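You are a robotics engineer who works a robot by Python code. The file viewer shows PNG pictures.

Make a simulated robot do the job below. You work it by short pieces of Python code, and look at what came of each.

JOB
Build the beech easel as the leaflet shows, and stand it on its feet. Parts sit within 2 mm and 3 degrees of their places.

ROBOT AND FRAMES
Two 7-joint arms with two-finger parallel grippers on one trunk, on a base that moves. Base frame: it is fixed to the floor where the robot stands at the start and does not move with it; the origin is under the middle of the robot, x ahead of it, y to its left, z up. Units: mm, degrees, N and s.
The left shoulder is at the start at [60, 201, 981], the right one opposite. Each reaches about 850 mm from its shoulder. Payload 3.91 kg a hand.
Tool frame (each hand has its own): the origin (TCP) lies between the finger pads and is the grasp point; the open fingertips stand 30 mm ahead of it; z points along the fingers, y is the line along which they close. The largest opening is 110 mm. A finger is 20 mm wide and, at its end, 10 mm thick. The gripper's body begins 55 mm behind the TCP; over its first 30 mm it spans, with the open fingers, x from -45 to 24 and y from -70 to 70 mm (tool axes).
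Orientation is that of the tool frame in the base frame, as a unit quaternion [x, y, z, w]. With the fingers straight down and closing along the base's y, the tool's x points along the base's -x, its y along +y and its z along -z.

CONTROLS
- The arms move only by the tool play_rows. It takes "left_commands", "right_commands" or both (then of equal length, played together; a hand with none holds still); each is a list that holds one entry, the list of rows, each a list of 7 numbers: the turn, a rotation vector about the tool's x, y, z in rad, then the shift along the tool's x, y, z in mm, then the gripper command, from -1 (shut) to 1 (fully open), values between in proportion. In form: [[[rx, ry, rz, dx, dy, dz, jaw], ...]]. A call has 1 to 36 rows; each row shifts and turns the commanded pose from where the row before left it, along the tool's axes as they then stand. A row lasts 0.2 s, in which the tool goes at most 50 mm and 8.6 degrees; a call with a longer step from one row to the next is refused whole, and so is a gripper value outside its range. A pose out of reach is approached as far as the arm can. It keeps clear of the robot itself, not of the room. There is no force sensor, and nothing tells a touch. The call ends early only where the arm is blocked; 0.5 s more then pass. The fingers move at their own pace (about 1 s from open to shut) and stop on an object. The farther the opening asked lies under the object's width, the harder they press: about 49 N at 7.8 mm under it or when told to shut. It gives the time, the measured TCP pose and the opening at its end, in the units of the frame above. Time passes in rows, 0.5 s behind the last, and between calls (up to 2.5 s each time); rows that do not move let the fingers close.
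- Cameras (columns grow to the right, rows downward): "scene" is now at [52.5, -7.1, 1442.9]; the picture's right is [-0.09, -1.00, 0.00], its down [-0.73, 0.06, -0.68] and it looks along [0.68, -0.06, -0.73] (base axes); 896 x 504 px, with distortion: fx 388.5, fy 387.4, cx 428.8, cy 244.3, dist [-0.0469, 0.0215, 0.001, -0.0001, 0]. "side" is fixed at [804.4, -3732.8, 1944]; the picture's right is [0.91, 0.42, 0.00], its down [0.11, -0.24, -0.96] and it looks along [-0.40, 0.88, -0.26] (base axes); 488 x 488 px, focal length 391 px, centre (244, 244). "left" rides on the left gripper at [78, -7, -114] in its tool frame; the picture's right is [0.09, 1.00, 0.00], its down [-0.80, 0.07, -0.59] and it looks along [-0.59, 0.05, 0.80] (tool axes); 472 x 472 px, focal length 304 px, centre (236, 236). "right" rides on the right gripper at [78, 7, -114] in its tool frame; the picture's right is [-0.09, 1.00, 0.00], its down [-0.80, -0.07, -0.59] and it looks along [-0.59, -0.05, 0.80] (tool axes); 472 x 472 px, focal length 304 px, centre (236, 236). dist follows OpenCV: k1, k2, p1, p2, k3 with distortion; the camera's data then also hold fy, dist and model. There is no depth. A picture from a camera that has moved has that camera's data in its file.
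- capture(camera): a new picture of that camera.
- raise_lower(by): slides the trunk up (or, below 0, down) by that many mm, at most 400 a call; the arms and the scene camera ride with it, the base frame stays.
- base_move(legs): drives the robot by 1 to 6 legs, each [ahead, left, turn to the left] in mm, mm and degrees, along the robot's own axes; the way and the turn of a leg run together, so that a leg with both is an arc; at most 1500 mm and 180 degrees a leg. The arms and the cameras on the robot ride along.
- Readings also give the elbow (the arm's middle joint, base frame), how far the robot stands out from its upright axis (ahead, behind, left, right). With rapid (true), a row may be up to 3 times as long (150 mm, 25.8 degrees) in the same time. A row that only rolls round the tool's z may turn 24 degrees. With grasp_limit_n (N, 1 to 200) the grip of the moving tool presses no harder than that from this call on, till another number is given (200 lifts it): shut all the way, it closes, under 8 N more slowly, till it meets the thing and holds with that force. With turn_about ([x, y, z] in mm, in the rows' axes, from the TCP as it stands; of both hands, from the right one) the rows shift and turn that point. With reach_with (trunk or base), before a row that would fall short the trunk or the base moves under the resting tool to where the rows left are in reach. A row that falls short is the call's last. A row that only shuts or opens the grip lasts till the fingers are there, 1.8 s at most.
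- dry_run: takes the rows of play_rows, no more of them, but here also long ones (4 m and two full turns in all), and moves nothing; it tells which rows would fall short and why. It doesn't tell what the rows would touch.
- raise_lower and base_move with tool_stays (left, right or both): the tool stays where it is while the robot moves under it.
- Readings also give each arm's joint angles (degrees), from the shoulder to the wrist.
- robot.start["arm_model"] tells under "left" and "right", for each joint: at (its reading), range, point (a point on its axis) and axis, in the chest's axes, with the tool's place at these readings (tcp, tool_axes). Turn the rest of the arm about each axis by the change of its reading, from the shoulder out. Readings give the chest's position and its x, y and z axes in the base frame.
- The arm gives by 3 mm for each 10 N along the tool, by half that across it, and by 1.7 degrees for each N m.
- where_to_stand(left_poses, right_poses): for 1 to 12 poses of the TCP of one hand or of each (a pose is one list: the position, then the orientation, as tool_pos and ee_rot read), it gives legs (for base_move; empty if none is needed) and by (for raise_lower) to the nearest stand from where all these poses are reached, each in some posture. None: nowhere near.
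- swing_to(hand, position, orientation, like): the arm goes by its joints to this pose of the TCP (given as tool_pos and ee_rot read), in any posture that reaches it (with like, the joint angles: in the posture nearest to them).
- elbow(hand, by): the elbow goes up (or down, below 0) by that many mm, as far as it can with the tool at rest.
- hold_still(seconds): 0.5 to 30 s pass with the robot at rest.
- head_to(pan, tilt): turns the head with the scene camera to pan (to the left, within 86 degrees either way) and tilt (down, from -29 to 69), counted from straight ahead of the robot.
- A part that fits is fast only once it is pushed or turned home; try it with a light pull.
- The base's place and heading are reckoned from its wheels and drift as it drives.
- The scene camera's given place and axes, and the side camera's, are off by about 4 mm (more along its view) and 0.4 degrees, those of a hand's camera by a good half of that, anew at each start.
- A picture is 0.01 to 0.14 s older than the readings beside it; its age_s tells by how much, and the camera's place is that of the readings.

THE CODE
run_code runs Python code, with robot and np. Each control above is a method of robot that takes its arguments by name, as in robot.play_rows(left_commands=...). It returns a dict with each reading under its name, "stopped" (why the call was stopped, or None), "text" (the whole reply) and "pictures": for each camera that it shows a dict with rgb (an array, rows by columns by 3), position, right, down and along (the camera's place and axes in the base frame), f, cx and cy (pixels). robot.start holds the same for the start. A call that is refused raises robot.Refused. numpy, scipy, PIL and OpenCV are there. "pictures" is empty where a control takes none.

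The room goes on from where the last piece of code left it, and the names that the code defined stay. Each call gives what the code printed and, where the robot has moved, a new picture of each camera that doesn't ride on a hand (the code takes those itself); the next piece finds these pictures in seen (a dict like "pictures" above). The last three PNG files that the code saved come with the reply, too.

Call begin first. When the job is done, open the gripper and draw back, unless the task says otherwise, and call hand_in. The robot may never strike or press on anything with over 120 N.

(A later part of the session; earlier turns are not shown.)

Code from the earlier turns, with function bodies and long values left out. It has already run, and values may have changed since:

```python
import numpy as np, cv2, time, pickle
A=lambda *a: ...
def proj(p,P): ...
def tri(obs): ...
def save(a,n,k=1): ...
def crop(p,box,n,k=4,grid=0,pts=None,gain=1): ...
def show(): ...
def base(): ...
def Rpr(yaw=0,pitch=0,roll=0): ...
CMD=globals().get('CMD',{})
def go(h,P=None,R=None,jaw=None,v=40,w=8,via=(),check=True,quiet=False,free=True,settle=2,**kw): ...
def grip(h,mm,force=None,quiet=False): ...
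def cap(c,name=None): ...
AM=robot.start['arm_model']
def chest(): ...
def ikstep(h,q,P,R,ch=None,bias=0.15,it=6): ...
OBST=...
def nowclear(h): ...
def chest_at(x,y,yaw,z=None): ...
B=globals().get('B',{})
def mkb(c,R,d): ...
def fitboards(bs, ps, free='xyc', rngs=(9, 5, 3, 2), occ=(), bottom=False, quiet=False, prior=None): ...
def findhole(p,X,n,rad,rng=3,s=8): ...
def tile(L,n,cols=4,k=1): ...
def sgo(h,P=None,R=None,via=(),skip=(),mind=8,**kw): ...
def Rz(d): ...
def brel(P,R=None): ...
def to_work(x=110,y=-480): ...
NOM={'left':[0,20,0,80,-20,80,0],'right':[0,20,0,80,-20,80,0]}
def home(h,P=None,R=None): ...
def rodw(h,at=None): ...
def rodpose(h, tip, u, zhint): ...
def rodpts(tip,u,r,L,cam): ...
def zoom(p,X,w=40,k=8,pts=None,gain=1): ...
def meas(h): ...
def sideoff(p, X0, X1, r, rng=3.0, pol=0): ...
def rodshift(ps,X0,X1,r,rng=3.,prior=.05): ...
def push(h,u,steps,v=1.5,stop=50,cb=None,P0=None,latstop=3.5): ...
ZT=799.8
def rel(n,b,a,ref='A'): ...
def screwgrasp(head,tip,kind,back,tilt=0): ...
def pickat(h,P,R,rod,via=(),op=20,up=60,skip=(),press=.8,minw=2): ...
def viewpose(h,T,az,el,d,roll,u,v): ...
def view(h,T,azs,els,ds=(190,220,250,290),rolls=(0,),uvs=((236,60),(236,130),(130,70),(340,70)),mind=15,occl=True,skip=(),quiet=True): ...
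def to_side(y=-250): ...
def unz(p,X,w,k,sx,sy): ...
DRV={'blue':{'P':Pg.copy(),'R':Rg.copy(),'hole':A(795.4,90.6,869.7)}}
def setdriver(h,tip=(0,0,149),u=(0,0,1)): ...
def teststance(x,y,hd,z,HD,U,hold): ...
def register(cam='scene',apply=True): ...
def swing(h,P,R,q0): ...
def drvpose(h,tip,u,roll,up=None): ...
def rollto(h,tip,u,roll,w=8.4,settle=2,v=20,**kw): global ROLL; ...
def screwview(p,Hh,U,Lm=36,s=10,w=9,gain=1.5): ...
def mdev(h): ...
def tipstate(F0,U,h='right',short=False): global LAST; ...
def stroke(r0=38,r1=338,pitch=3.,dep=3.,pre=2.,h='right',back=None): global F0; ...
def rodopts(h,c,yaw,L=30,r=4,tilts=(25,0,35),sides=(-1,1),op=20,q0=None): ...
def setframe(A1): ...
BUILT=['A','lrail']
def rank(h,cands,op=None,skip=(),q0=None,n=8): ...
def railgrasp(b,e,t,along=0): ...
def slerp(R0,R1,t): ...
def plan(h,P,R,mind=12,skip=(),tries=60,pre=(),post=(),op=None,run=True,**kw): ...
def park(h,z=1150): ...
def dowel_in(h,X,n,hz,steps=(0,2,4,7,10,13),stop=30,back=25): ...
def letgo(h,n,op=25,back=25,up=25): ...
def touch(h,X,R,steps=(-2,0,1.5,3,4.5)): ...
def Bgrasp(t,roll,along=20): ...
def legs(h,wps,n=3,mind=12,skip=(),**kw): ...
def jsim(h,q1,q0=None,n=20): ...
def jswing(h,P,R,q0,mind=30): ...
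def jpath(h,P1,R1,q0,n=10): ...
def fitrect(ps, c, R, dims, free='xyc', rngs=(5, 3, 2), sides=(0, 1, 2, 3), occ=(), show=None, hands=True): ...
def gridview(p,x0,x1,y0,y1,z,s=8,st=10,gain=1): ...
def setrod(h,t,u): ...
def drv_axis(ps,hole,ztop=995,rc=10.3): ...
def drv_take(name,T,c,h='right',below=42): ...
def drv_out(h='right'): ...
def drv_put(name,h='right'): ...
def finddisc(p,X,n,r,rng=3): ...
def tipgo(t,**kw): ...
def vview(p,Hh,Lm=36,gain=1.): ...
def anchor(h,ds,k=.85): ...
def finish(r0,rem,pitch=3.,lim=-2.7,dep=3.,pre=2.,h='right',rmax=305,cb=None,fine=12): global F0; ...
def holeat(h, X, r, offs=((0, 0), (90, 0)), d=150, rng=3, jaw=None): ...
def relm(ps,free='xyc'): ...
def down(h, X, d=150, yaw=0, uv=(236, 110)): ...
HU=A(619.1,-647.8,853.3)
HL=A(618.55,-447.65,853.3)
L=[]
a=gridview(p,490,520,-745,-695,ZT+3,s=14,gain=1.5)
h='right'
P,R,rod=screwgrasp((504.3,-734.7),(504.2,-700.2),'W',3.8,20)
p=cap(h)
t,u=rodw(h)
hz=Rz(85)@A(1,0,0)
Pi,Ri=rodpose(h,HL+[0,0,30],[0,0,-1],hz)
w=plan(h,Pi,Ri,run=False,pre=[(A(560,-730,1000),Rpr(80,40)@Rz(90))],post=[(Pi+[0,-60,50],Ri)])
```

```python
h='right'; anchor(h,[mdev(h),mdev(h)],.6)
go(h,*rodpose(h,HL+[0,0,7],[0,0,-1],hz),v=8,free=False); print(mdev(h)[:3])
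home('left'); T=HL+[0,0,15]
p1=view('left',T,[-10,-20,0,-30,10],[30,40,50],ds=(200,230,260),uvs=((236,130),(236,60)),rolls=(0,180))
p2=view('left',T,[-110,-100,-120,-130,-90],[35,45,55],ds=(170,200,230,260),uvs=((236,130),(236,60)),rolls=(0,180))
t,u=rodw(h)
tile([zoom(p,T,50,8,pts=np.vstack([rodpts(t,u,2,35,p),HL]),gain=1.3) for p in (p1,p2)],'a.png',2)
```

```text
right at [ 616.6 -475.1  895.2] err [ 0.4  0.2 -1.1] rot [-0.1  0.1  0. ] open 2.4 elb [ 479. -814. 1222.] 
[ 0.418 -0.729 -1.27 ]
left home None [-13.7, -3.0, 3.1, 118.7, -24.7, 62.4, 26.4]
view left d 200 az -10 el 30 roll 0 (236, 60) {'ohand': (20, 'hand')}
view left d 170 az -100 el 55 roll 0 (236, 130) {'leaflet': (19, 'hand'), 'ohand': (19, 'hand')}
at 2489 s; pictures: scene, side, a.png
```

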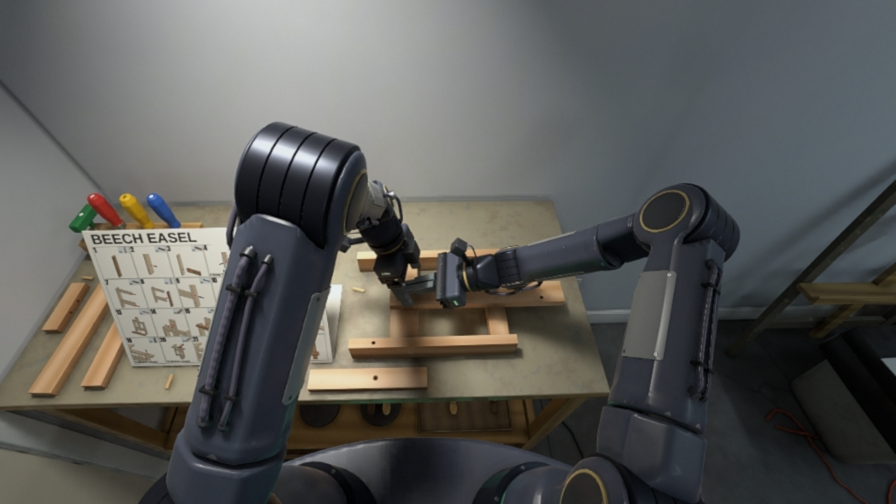

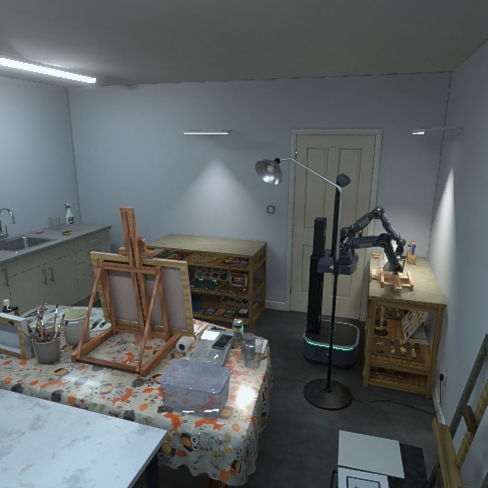

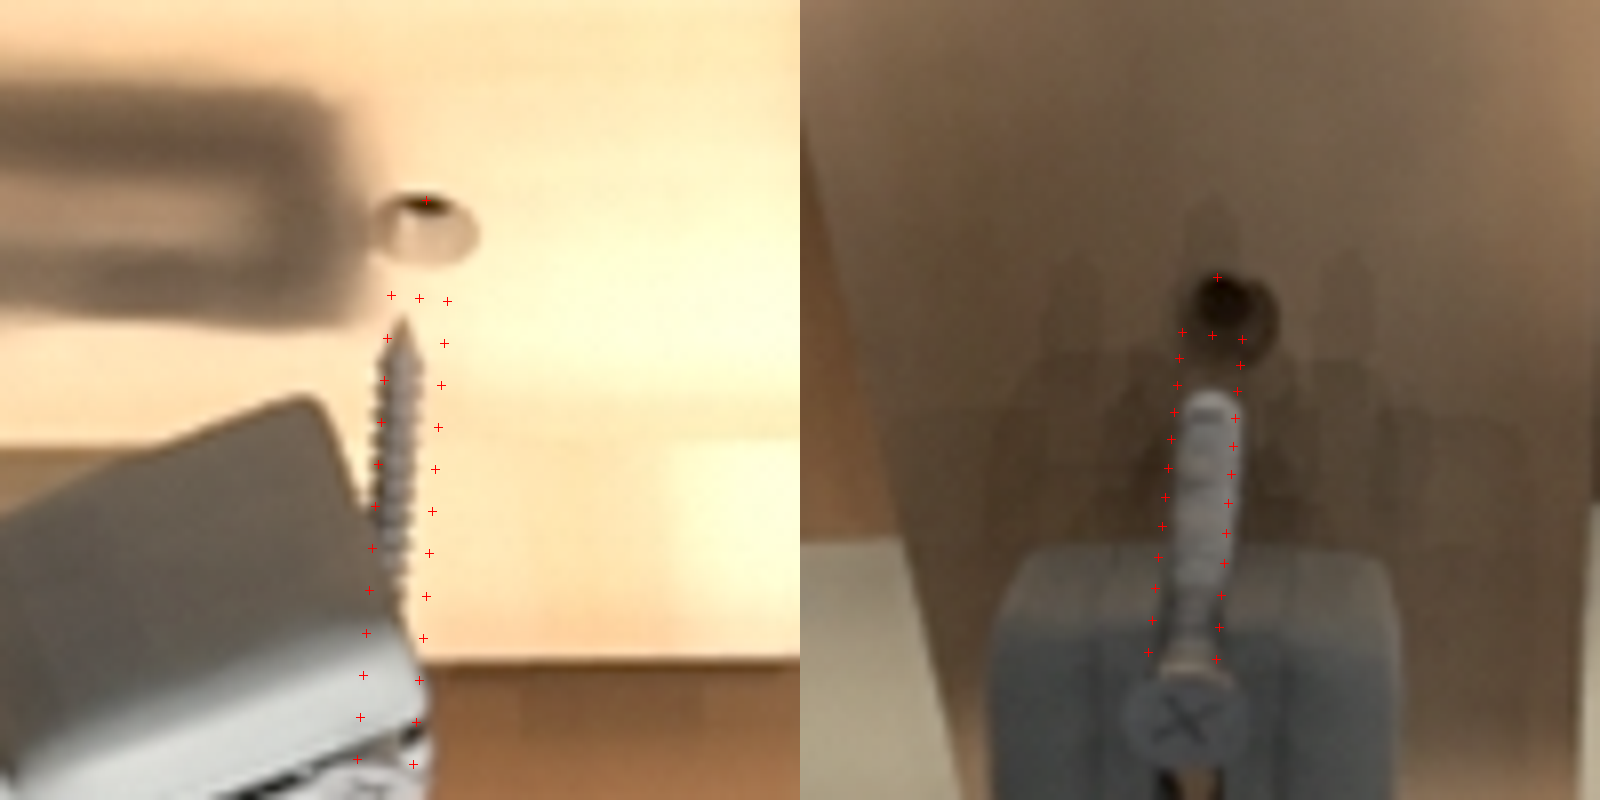

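```python
h='right'
t,u=rodw(h); setrod(h,t+[-.4,-1.0,-.8],u); L=[]
for s in (2,-1,-5,-10.5):
    go(h,*rodpose(h,HL+[0,0,s],[0,0,-1],hz),v=2,free=False,quiet=True); p=cap('left'); L.append(zoom(p,HL+[0,0,10],40,6,gain=1.6)); print(s,mdev(h)[:3].round(1),nowclear(h))
tile(L,'a.png',4)
```

```text
2 [ 0.2 -1.  -0.6] {'table': (71, 'hand'), 'A': (42, 'hand'), 'mast': (15, 'hand'), 'lrail': (33, 'hand'), 'B': (28, 'hand'), 'urail': (63, 'hand'), 'sU': (44, 'hand'), 'ohand': (22, 'hand')}
-1 [-0.5 -0.2 -0.5] {'table': (67, 'hand'), 'A': (41, 'hand'), 'mast': (12, 'hand'), 'lrail': (30, 'hand'), 'B': (25, 'hand'), 'urail': (60, 'hand'), 'sU': (42, 'hand'), 'ohand': (21, 'hand')}
-5 [ 0.3 -0.2 -1.1] {'table': (63, 'hand'), 'A': (40, 'hand'), 'mast': (8, 'hand'), 'lrail': (26, 'hand'), 'B': (23, 'hand'), 'urail': (55, 'hand'), 'sU': (38, 'hand'), 'ohand': (21, 'hand')}
-10.5 [ 1.  -0.2 -0.1] {'table': (58, 'hand'), 'A': (38, 'hand'), 'mast': (2, 'hand'), 'lrail': (20, 'hand'), 'B': (23, 'hand'), 'urail': (50, 'hand'), 'sU': (33, 'hand'), 'ohand': (19, 'hand')}
at 2493 s; pictures: scene, side, a.png
```

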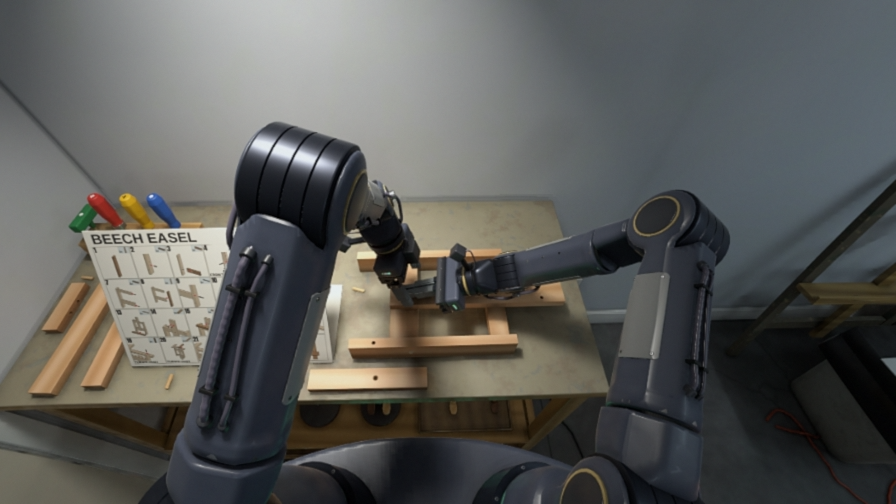

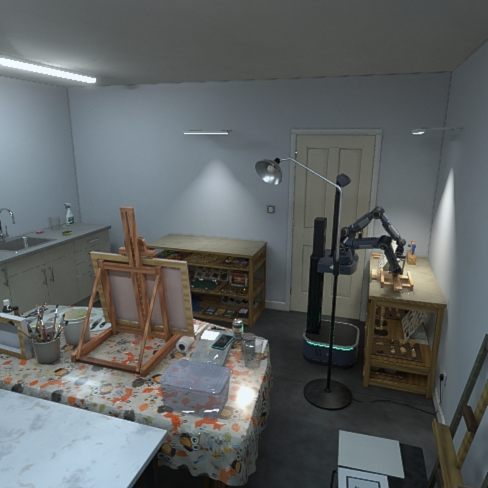

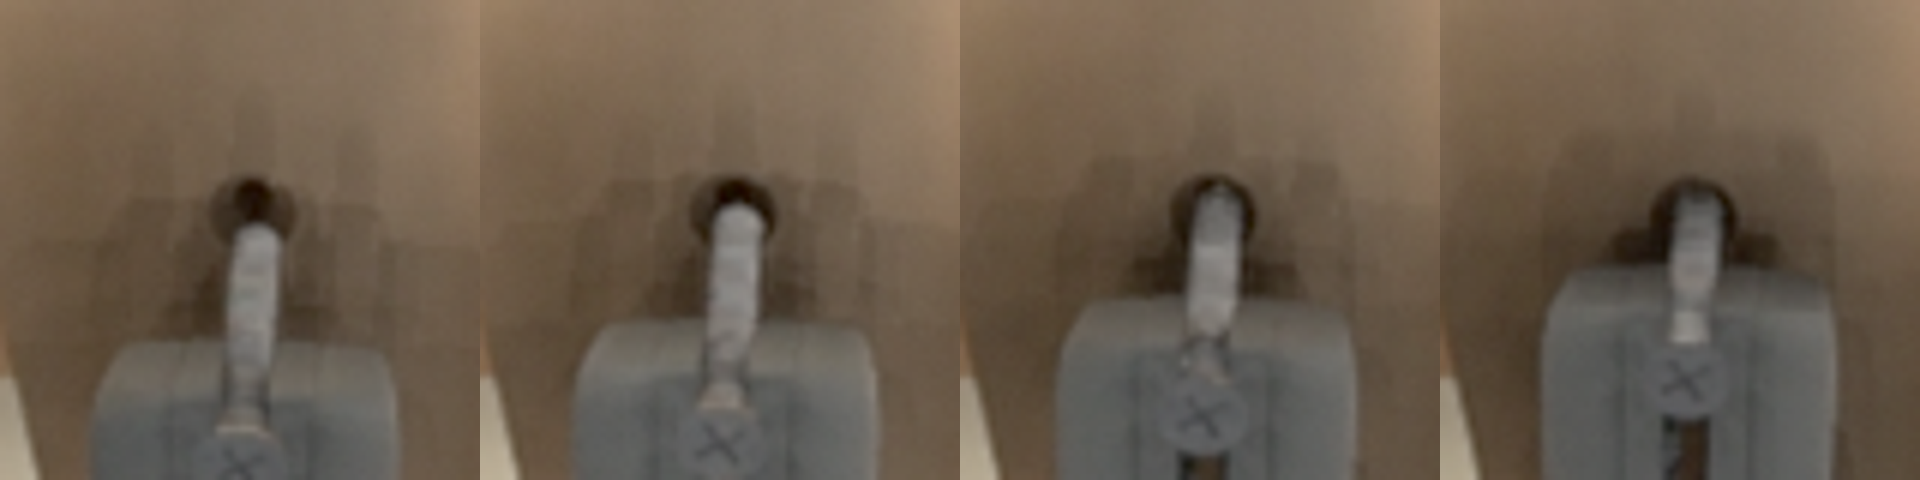

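```python
h='right'; L=[]
grip(h,14); p=cap('left'); L.append(zoom(p,HL+[0,0,10],40,8,gain=1.6))
letgo(h,[0,0,1],op=20,back=30,up=15); 
B['sL']=mkb(HL+[0,0,7],np.eye(3),(9,9,14))
sgo(h,CMD[h][0]+[0,-120,110],quiet=True)
p=view('left',HL+[0,0,8],[-10,-20,0,-30,10],[30,40,50],ds=(200,230,260),uvs=((236,130),(236,60)),skip=['sL'])
X,r,sc,a=findhole(p,HL+[0,0,2],[0,0,1],4.1); 
L.append(zoom(p,HL+[0,0,10],40,8,gain=1.,pts=[HL+[0,0,k] for k in (0,5,10,15,20,25)]))
tile(L,'a.png',4)
```

```text
right opening 13.6 dev [ 1.3 -0.8 -1.2] [-0.1  0.1 -0.1]
view left d 200 az -10 el 30 roll 0 (236, 60) {}
at 2501 s; pictures: scene, side, a.png
```

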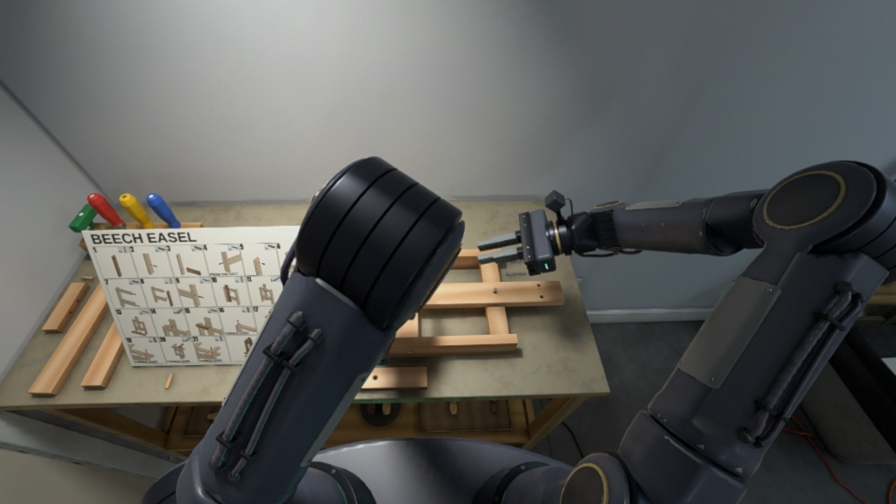

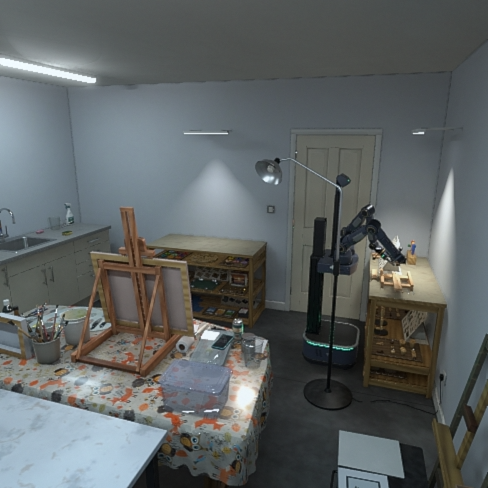

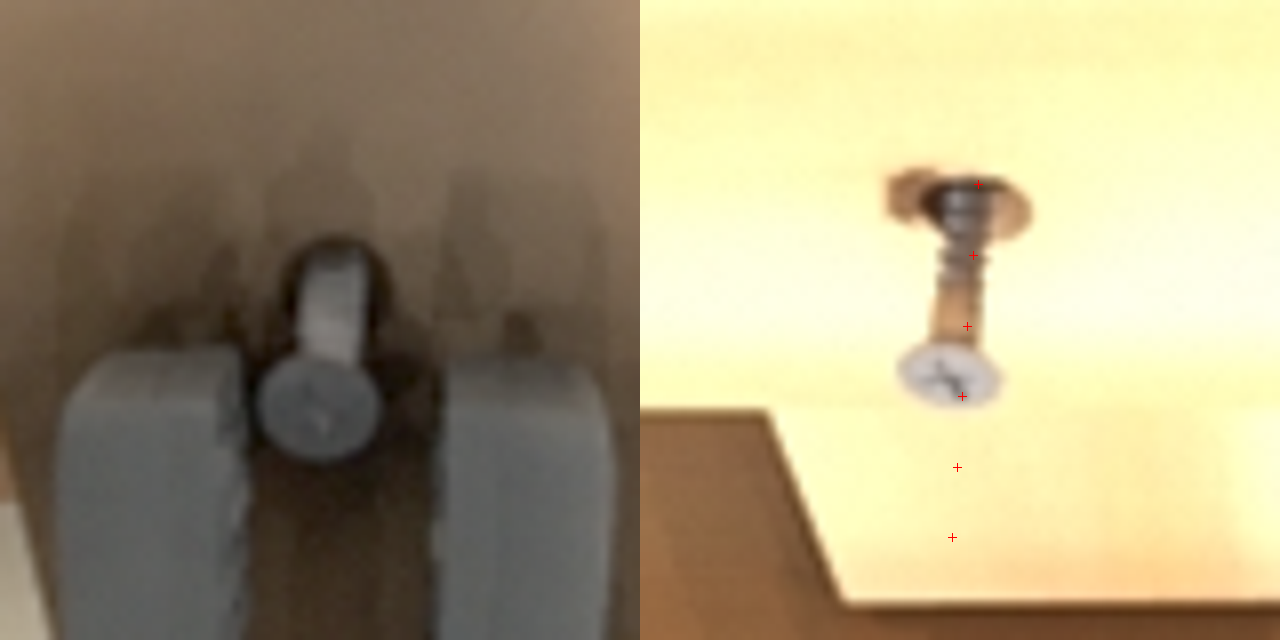

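```python
park('left'); park('right'); home('right',*brel([400,-240,1270],Rpr(0,25)))
to_side(-170); show(); print(base())
print({k:(v[0].round(),v[2]) for k,v in OBST.items() if k in('blue','yellow','red','green','block','leaflet')})
```

```text
plan left try 0 {}
left home None [-9.3, -10.7, 5.3, 114.0, -21.7, 72.7, 18.8]
plan right try 0 {}
right home None [-5.9, -10.6, 7.8, 113.8, -21.1, 72.3, 17.5]
right home None [-6.2, -8.2, 8.7, 101.9, -25.1, 67.4, 16.3]
base (array([ 125.5, -172.1]), np.float64(74.5), 1136.5)
register n 180 shift [-2.48 -6.51  0.83] med res 0.21
register n 169 shift [ 0.03 -0.11  0.01] med res 0.19
left [ -19.314  196.602 1200.2  ] z [ 0.044  0.168 -0.985] x [-0.245 -0.954 -0.174] open 84.5 q [-9.3, -10.6, 5.4, 114.0, -21.7, 72.7, 18.9]
right [ 452.341  150.548 1270.4  ] z [ 0.104  0.409 -0.907] x [-0.225 -0.878 -0.422] open 19.8 q [-6.2, -8.3, 8.5, 101.9, -24.8, 67.3, 16.1]
(array([ 123.1, -178.6]), np.float64(75.34), 1136.5)
{'leaflet': (array([565., -85., 932.]), array([214., 153.,   4.])), 'block': (array([797., 195., 834.]), array([ 36., 140.,  36.])), 'yellow': (array([798., 160., 933.]), array([17., 17., 65.])), 'red': (array([798., 229., 933.]), array([17., 17., 65.])), 'green': (array([800., 297., 905.]), array([38., 11., 35.])), 'blue': (array([798.,  92., 933.]), array([17., 17., 65.]))}
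at 2523 s; pictures: scene, side
```

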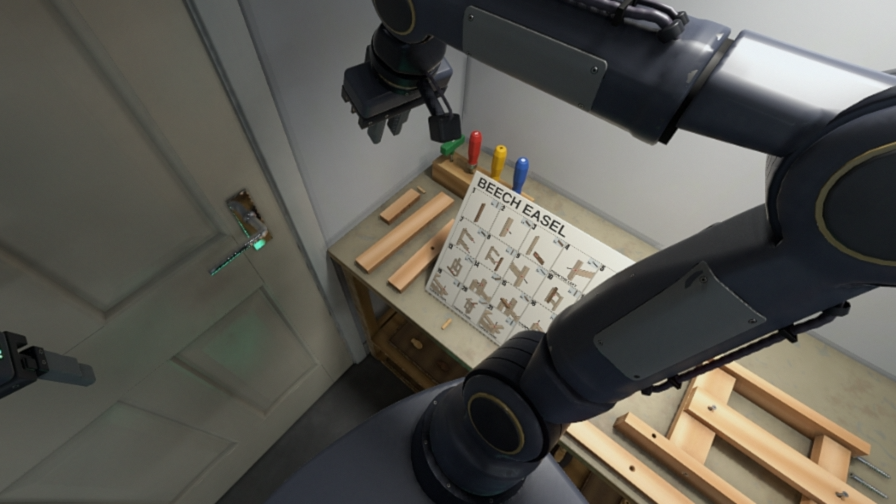

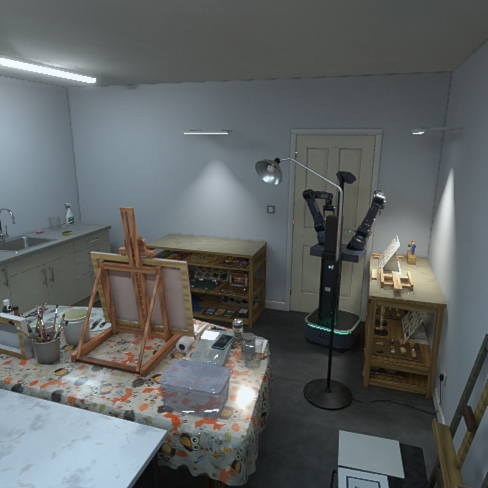

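```python
h='right'; Rv=Rpr(90,0)
sgo(h,[790,100,1075],Rv,via=[([780,-60,1220],Rpr(70,30)),([790,0,1120],Rpr(85,5))],jaw=70,quiet=True)
ps=[]
for P,R in (([795,150,1060],Rv),([755,130,1075],Rpr(45,5))):
    plan(h,P,R); ps.append(cap(h))
tile([np.ascontiguousarray(crop(p,(0,0,472,300),None,2,pts=proj(p,[[795,160,869.7],[795,160,995],[795,90.6,869.7],[795,90.6,995]]))) for p in ps],'a.png',2)
```

```text
plan right try 0 {}
plan right try 0 {}
at 2530 s; pictures: scene, side, a.png
```

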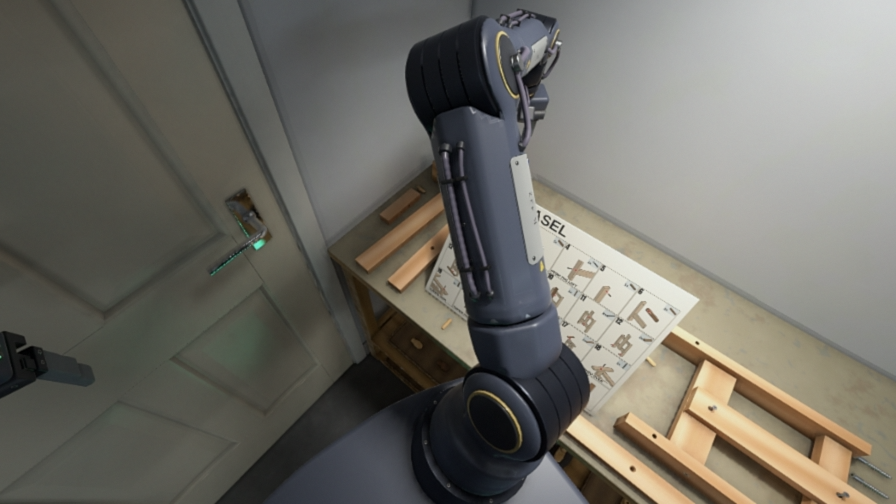

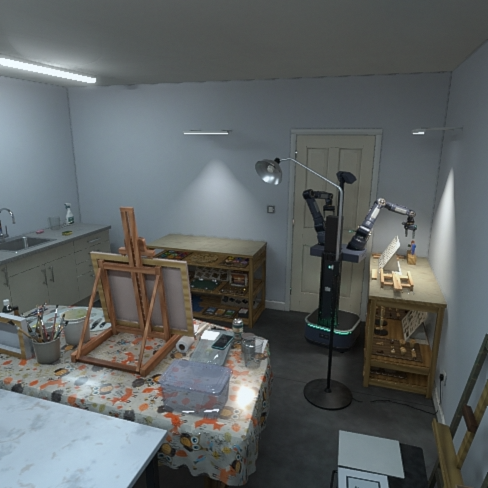

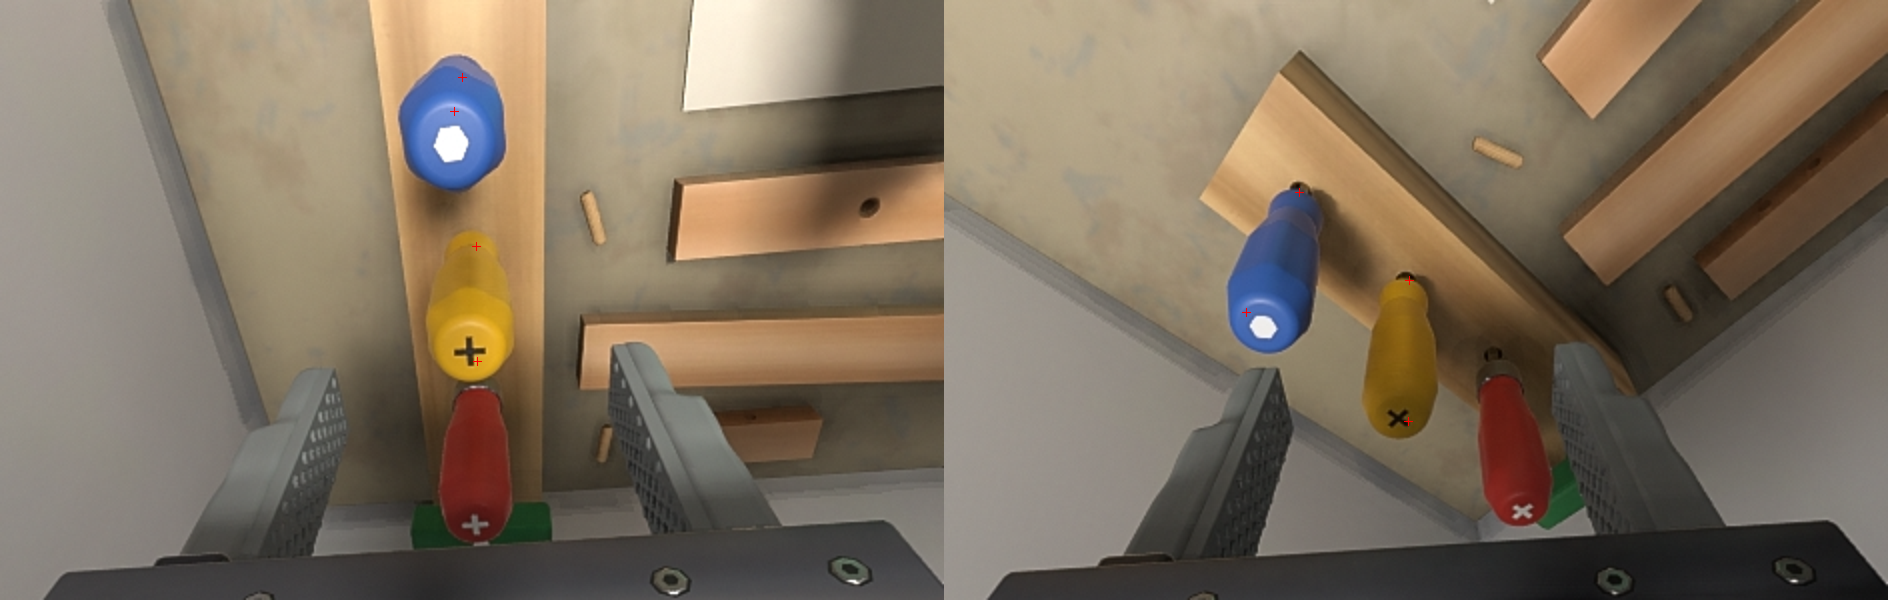

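```python
h='right'
T,res=tri([(ps[0],234.5,175.2),(ps[1],226.6,208.7)]); print(T,res)
p3=view(h,[795,159,920],[20,30,10,40],[45,55,35],ds=(220,260,300),uvs=((236,130),(236,100)))
tile([zoom(p3,A(795,159,930),110,4,pts=[T,[795.2,159.4,869.7]]),zoom(p3,A(795,159,875),30,14,pts=[[795.2,159.4,869.7]],gain=1.5)],'a.png',2)
for p in (ps[1],p3): print(findhole(p,[795.2,159.4,869.7],[0,0,1],5,rng=4)[:3],findhole(p,[795.2,90.6,869.7],[0,0,1],5,rng=4)[:3])
```

```text
[797.027 156.489 994.286] [0.18, 0.15]
view right d 260 az 20 el 45 roll 0 (236, 100) {'leaflet': (24, 'hand'), 'blue': (24, 'hand')}
(array([795.95 , 157.775, 869.7  ]), np.float64(4.4), np.float64(0.14832341980891448)) (array([794.075,  90.725, 869.7  ]), np.float64(4.6000000000000005), np.float64(0.15676927897914522))
(array([797.45 , 157.525, 869.7  ]), np.float64(5.000000000000001), np.float64(0.30980299363382807)) (array([795.825,  90.1  , 869.7  ]), np.float64(5.000000000000001), np.float64(0.34346741152526583))
at 2531 s; pictures: scene, side, a.png
```

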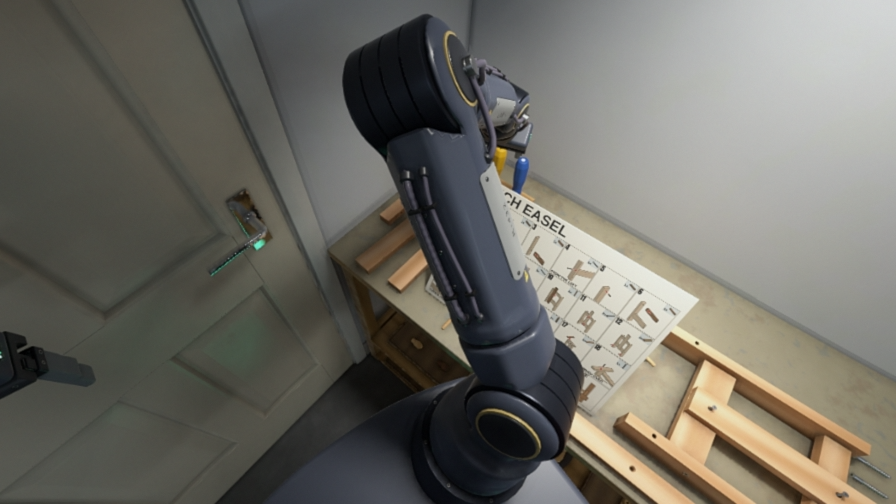

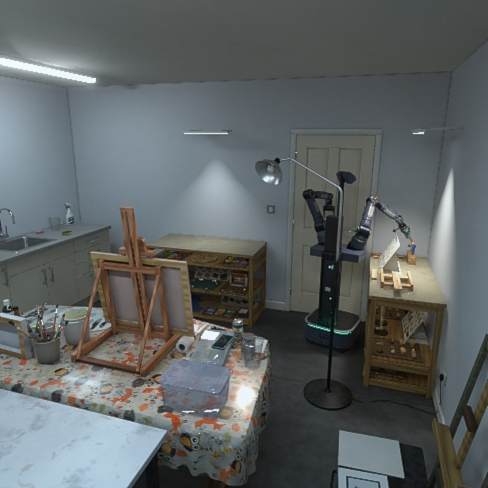

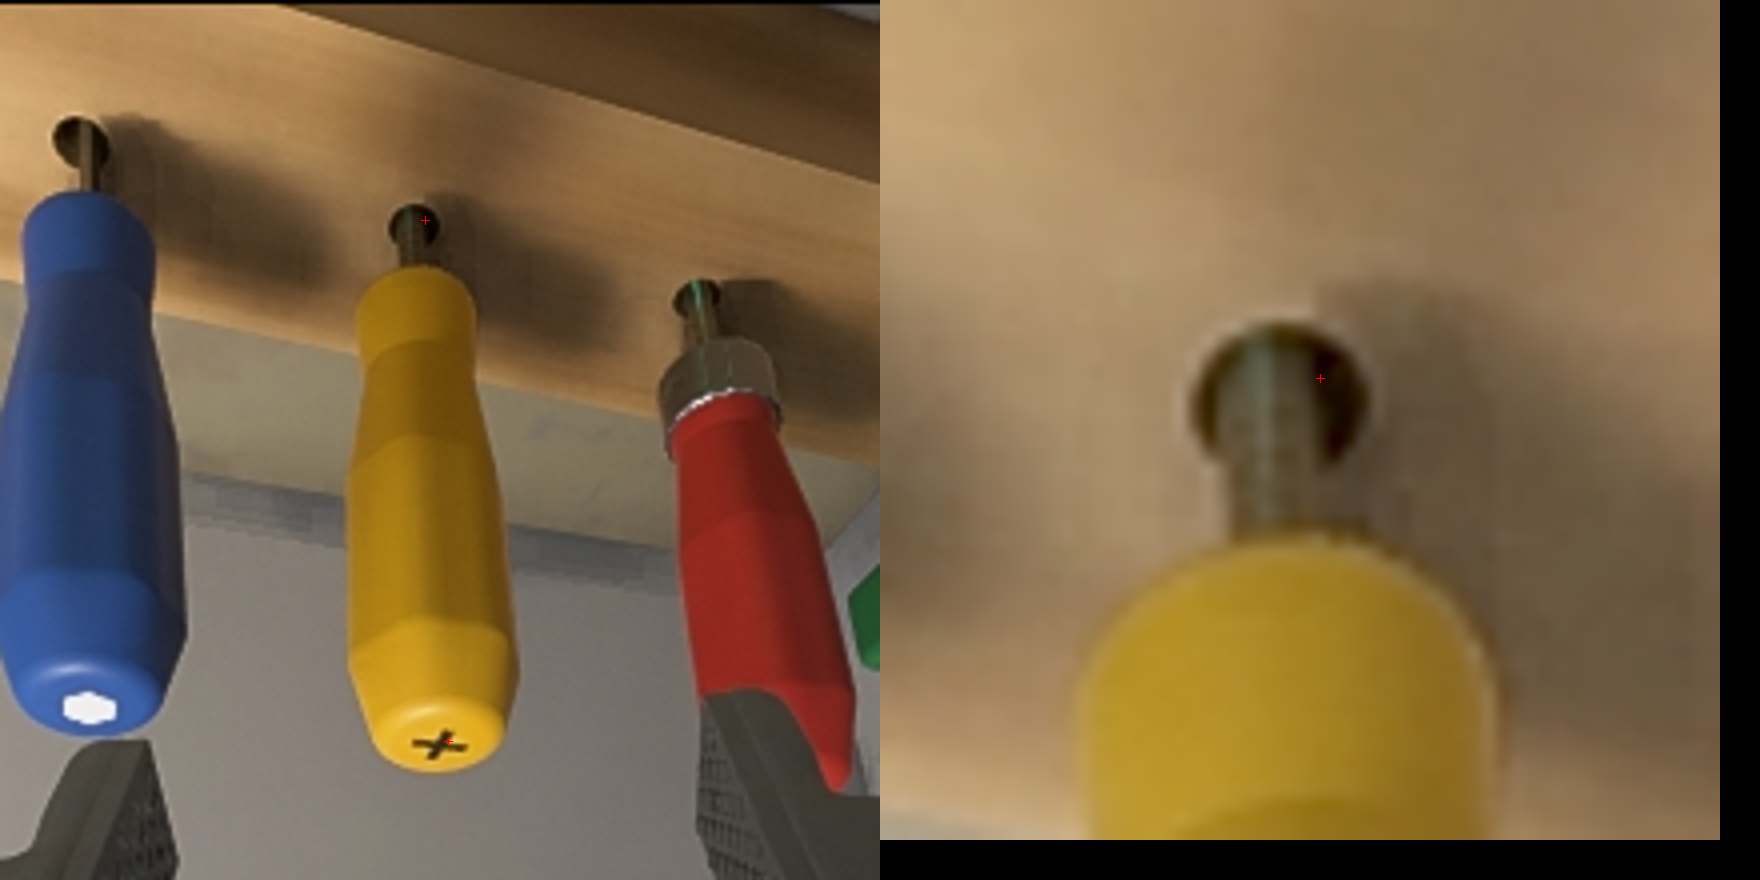

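```python
h='right'
DRV['yellow']={'hole':A(796.8,157.7,869.7)}
plan(h,[797,156,1060],Rpr(90,0),jaw=48)
drv_take('yellow',A(797.2,156.3,995),A(796.8,157.7,850))
p=cap(h); t,u=rodw(h); print(t,nowclear(h)); save(zoom(p,t-u*20,60,7,pts=[t,t-u*20,t-u*40,t-u*60]),'a.png')
```

```text
plan right try 0 {'leaflet': (26, 'hand'), 'blue': (23, 'hand')}
right opening 26.8 dev [0.1 1.1 0.9] [ 0.   0.1 -0. ]
[796.968 157.368 900.741] {'block': (32, 'held'), 'red': (40, 'held'), 'blue': (33, 'held')}
at 2542 s; pictures: scene, side, a.png
```

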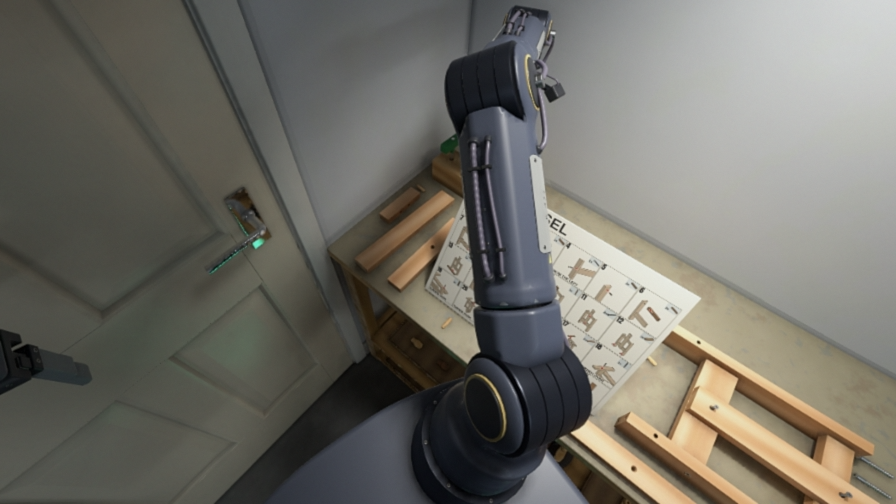

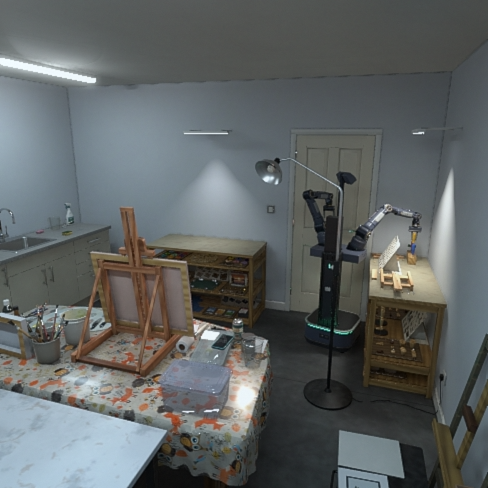

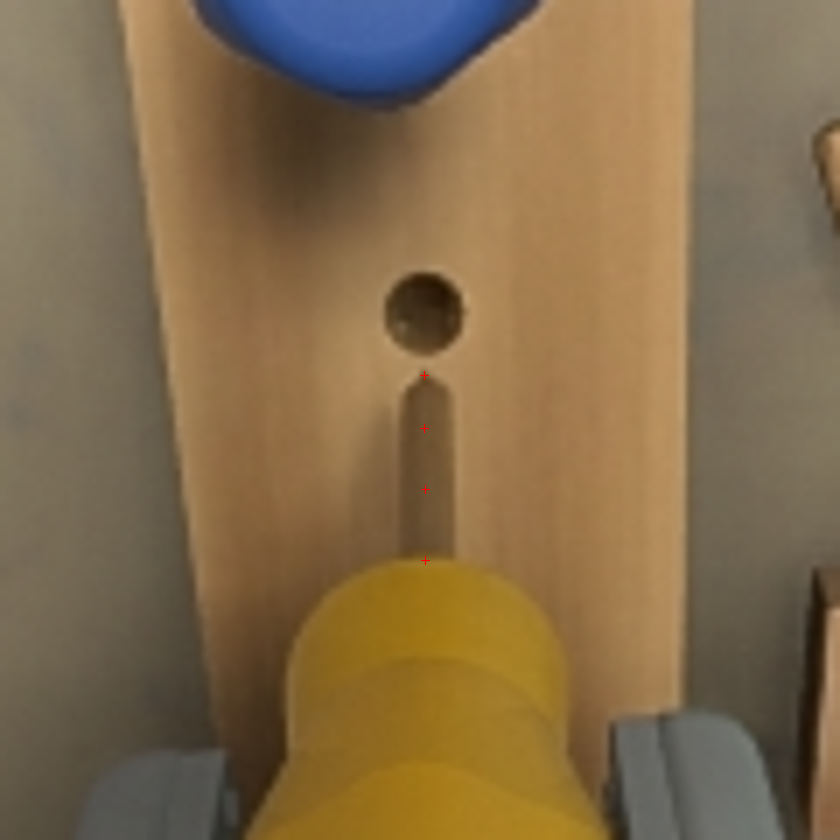

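```python
h='right'
X,r,sc,a=findhole(p,[796.8,157.7,869.7],[0,0,1],5,rng=4); print(X,r,sc); DRV['yellow']['hole']=X
w=[([797,157,1175],Rpr(90,0)),([790,20,1180],Rpr(85,5)),([780,-60,1220],Rpr(70,30)),brel([400,-240,1270],Rpr(0,25))]
sgo(h,*w[-1],via=w[:-1],quiet=True); show()
# which stance suits both screws?
UPV=A(-1,0,0); U=A(0,0,-1)
import lib6 if False else None
```

```text
Traceback (most recent call last):
  File "code238", line 7
    import lib6 if False else None
                ^^
SyntaxError: invalid syntax
at 2542 s; pictures: none, as the robot has not moved
```

```python
h='right'
X,r,sc,a=findhole(p,[796.8,157.7,869.7],[0,0,1],5,rng=4); print(X,r,sc); DRV['yellow']['hole']=X
w=[([797,157,1175],Rpr(90,0)),([790,20,1180],Rpr(85,5)),([780,-60,1220],Rpr(70,30)),brel([400,-240,1270],Rpr(0,25))]
sgo(h,*w[-1],via=w[:-1],quiet=True); show()
UPV=A(-1,0,0); U=A(0,0,-1)
print(AM['right']['range'])
for st in ((110,-480,0),(60,-450,0),(30,-450,15),(60,-400,0)):
    ch=chest_at(*st); 
    ch=(ch[0]+Rz(st[2])@(Rz(-base()[1])@(chest()[0]-A(*base()[0],chest()[0][2]))),ch[1])
    for H in (HU,HL):
        o=[]
        q=A(NOM[h])
        for ro in (0,-90,-150,-90,0,90,150):
            P,R=drvpose(h,H+[0,0,8],U,ro); q,e,pts=ikstep(h,q,P,R,ch,it=40); o.append((ro,round(e),int(q[6])))
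        print(st,H[1],q.round(),pts[3].round(),o)
```

```text
[797.05  159.075 869.7  ] 5.000000000000001 0.3123911593192274
left [ -19.46   198.343 1200.   ] z [ 0.044  0.168 -0.985] x [-0.245 -0.954 -0.174] open 84.5 q [-9.4, -10.7, 5.7, 113.1, -21.6, 73.8, 18.8]
right [ 458.318  147.233 1269.6  ] z [ 0.106  0.406 -0.908] x [-0.227 -0.879 -0.419] open 26.8 q [-5.6, -8.5, 8.5, 100.8, -24.5, 68.4, 15.1]
[[-129.0, 129.0], [-84.0, 118.0], [-147.0, 147.0], [2.0, 152.0], [-164.0, 164.0], [-115.0, 115.0], [-172.0, 172.0]]
(110, -480, 0) -647.8 [-25.  41. -26.  90.  -4.  53. 157.] [ 370. -676. 1402.] [(0, 0, 21), (-90, 0, -64), (-150, 0, -124), (-90, 0, -69), (0, 0, 14), (90, 0, 102), (150, 0, 156)]
(110, -480, 0) -447.65 [-52.  61. -42.  76.  21.  62. 164.] [ 351. -513. 1363.] [(0, 0, 40), (-90, 0, -46), (-150, 0, -106), (-90, 0, -51), (0, 0, 34), (90, 0, 122), (150, 0, 163)]
(60, -450, 0) -647.8 [-14.  45. -18.  77.  -8.  60. 155.] [ 351. -673. 1374.] [(0, 0, 14), (-90, 0, -71), (-150, 0, -131), (-90, 0, -76), (0, 0, 9), (90, 0, 97), (150, 0, 155)]
(60, -450, 0) -447.65 [-42.  63. -37.  66.  15.  66. 163.] [ 342. -512. 1345.] [(0, 0, 33), (-90, 0, -53), (-150, 0, -113), (-90, 0, -58), (0, 0, 28), (90, 0, 117), (150, 0, 163)]
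(30, -450, 15) -647.8 [  1.  36. -19.  83. -10.  57. 154.] [ 357. -667. 1384.] [(0, 0, 11), (-90, 0, -73), (-150, 0, -133), (-90, 0, -78), (0, 0, 7), (90, 0, 94), (150, 0, 154)]
(30, -450, 15) -447.65 [-30.  54. -40.  74.  13.  62. 162.] [ 350. -505. 1364.] [(0, 0, 33), (-90, 0, -52), (-150, 0, -112), (-90, 0, -57), (0, 0, 28), (90, 0, 117), (150, 0, 162)]
(60, -400, 0) -647.8 [ -6.  43. -14.  77. -12.  60. 152.] [ 348. -659. 1371.] [(0, 0, 8), (-90, 0, -77), (-150, 0, -137), (-90, 0, -82), (0, 0, 3), (90, 0, 91), (150, 0, 152)]
(60, -400, 0) -447.65 [-37.  57. -34.  71.  10.  63. 161.] [ 347. -500. 1360.] [(0, 0, 29), (-90, 0, -57), (-150, 0, -117), (-90, 0, -62), (0, 0, 24), (90, 0, 112), (150, 0, 160)]
at 2547 s; pictures: scene, side
```

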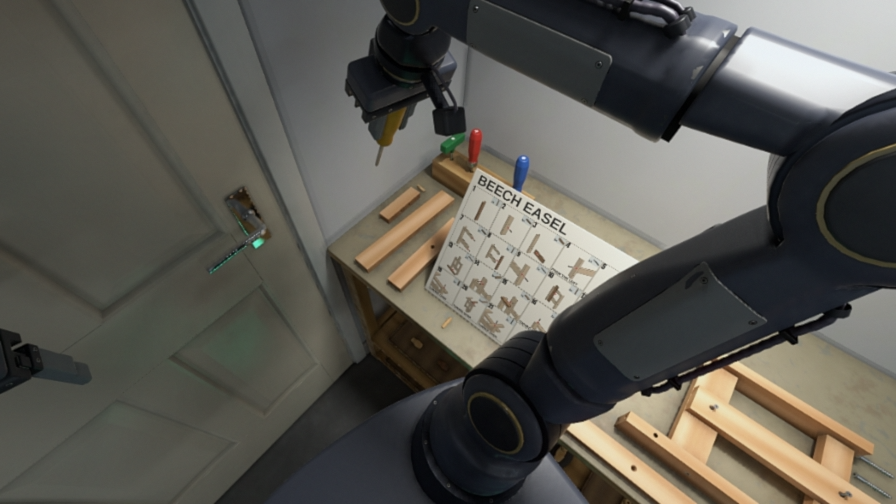

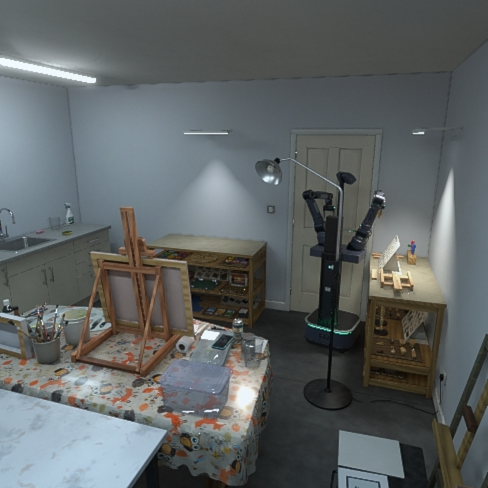

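```python
h='right'
to_work(80,-430); show(); print(base())
ROLL=0; P,R=drvpose(h,HU+[0,0,40],U,0); plan(h,P,R,post=[(P+[0,0,40],R)]); p=cap(h)
fitboards([B[n] for n in BUILT]+[B['mast']],[p],'xyc',rngs=(6,3,2))
t,u=rodw(h); save(zoom(p,HU+[0,0,12.7],40,10,pts=[t,HU+[0,0,12.7]]),'a.png'); save(p['rgb'],'b.png',2); show()
```

```text
base (array([  78.3, -429.5]), np.float64(-0.16), 1129.7)
register n 167 shift [-1.36  5.08 -0.68] med res 0.22
register n 165 shift [-0.01  0.03 -0.  ] med res 0.22
left [ 410.073 -198.791 1198.9  ] z [ 0.174 -0.005 -0.985] x [-0.985  0.01  -0.174] open 84.5 q [-9.4, -10.7, 5.7, 113.1, -21.6, 73.8, 18.8]
right [ 475.462 -673.196 1269.9  ] z [ 0.425 -0.005 -0.905] x [-0.905  0.011 -0.425] open 26.8 q [-5.6, -8.7, 8.5, 101.0, -24.5, 68.1, 15.1]
(array([  76.9, -424.3]), np.float64(-0.84), 1129.7)
plan right try 0 {'sU': (26, 'held')}
fit xyc [-0.1  -0.65  0.09] n 245 inl 0.93 c [ 728.7 -508.3  827.6] d [339.4  56.   20. ] ax [ 0.003 -1.     0.   ]
left [ 409.876 -198.759 1199.   ] z [ 0.174 -0.005 -0.985] x [-0.985  0.01  -0.174] open 84.5 q [-9.4, -11.0, 5.7, 113.2, -21.5, 73.9, 18.8]
right [ 617.713 -648.98  1042.3  ] z [-0.004  0.002 -1.   ] x [-1.     0.005  0.004] open 26.8 q [-0.6, 38.1, 3.5, 80.7, -24.6, 64.8, 14.2]
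at 2560 s; pictures: scene, side, a.png, b.png
```

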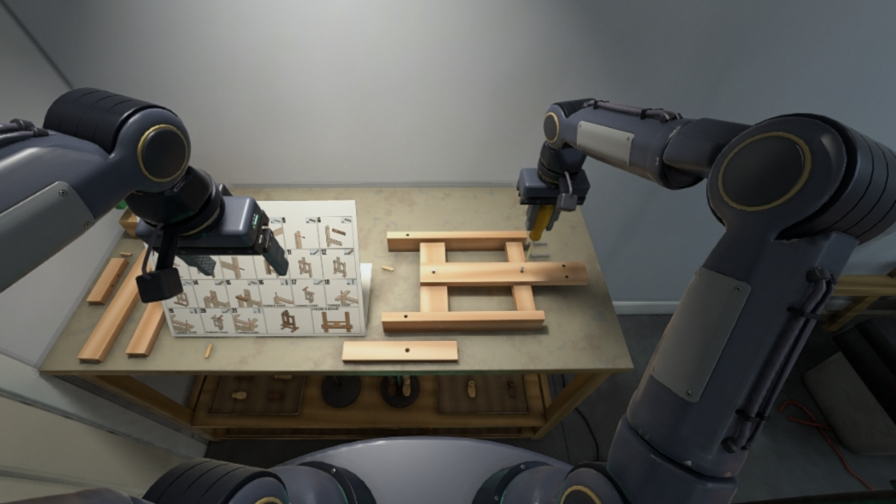

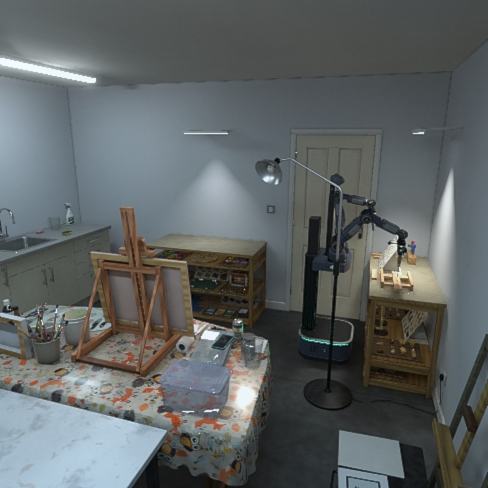

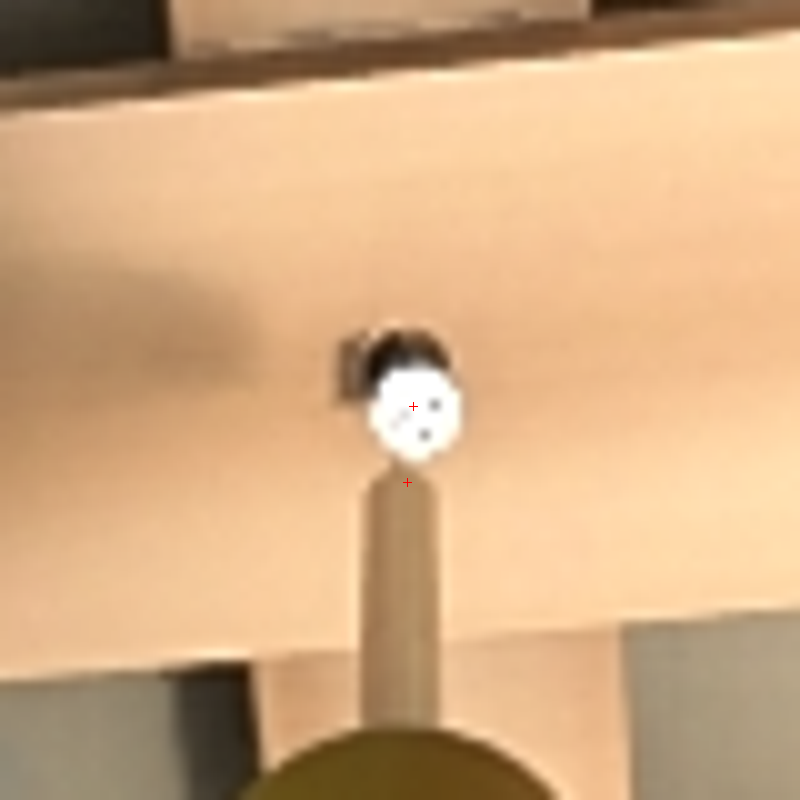

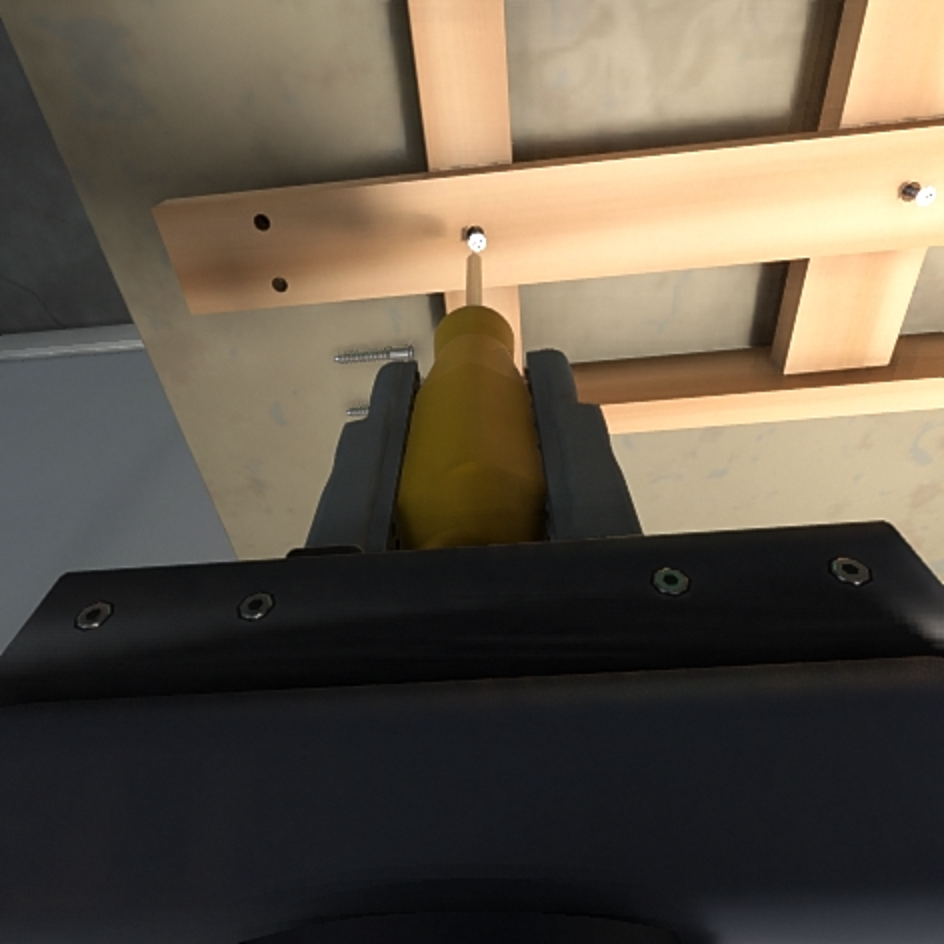

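```python
h='right'; F0=HU+[0,0,12.7]; anchor(h,[mdev(h),mdev(h)],.7)
rollto(h,F0-U*8,U,0)
# keep the left hand out of the circle that the right hand sweeps
OBST['spin']=(A(619,-648,1200),np.eye(3),A(100,100,140))
pl=view('left',F0,[-80,-70,-90,-60],[25,32,40],ds=(200,230,260),uvs=((236,60),(236,130)),skip=['sU'])
del OBST['spin']; print(nowclear('left'))
L=[];PP=[]
for ro in (90,0,-90,-180):
    rollto(h,F0-U*8,U,ro); d=mdev(h); p=cap('left'); t,u=rodw(h); PP.append((ro,p,meas(h))); L.append(zoom(p,F0,24,10,pts=[t,F0,HU])); print(ro,d[:3].round(1),tipstate(F0,U),nowclear(h))
tile(L,'a.png',4)
```

```text
view left d 230 az -80 el 25 roll 0 (236, 130) {'spin': (20, 'hand')}
{'leaflet': (68, 'fore'), 'mast': (63, 'hand'), 'B': (75, 'hand'), 'sL': (72, 'hand'), 'ohand': (46, 'hand')}
90 [0.9 0.4 0.6] [r90 c-8.0 w-8.6 lat[1.3 0.9 0. ] tw-0.48] {'table': (78, 'held'), 'mast': (22, 'held'), 'urail': (40, 'held'), 'sU': (8, 'held'), 'ohand': (48, 'held'), 'oarm': (79, 'hand')}
0 [1.3 1.2 1.1] [r0 c-8.0 w-9.1 lat[1.3 1.5 0. ] tw-0.02] {'table': (77, 'held'), 'mast': (22, 'held'), 'urail': (40, 'held'), 'sU': (8, 'held'), 'ohand': (48, 'held')}
-90 [ 1.8  1.2 -0.2] [r-90 c-8.0 w-7.8 lat[2.1 1.1 0. ] tw-0.32] {'table': (76, 'held'), 'mast': (20, 'held'), 'urail': (38, 'held'), 'sU': (6, 'held'), 'ohand': (47, 'held')}
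-180 [2.2 0.6 1.1] [r-180 c-8.0 w-9.1 lat[2.4 1.2 0. ] tw-0.10] {'table': (77, 'held'), 'mast': (22, 'held'), 'urail': (40, 'held'), 'sU': (8, 'held'), 'ohand': (48, 'held')}
at 2576 s; pictures: scene, side, a.png
```

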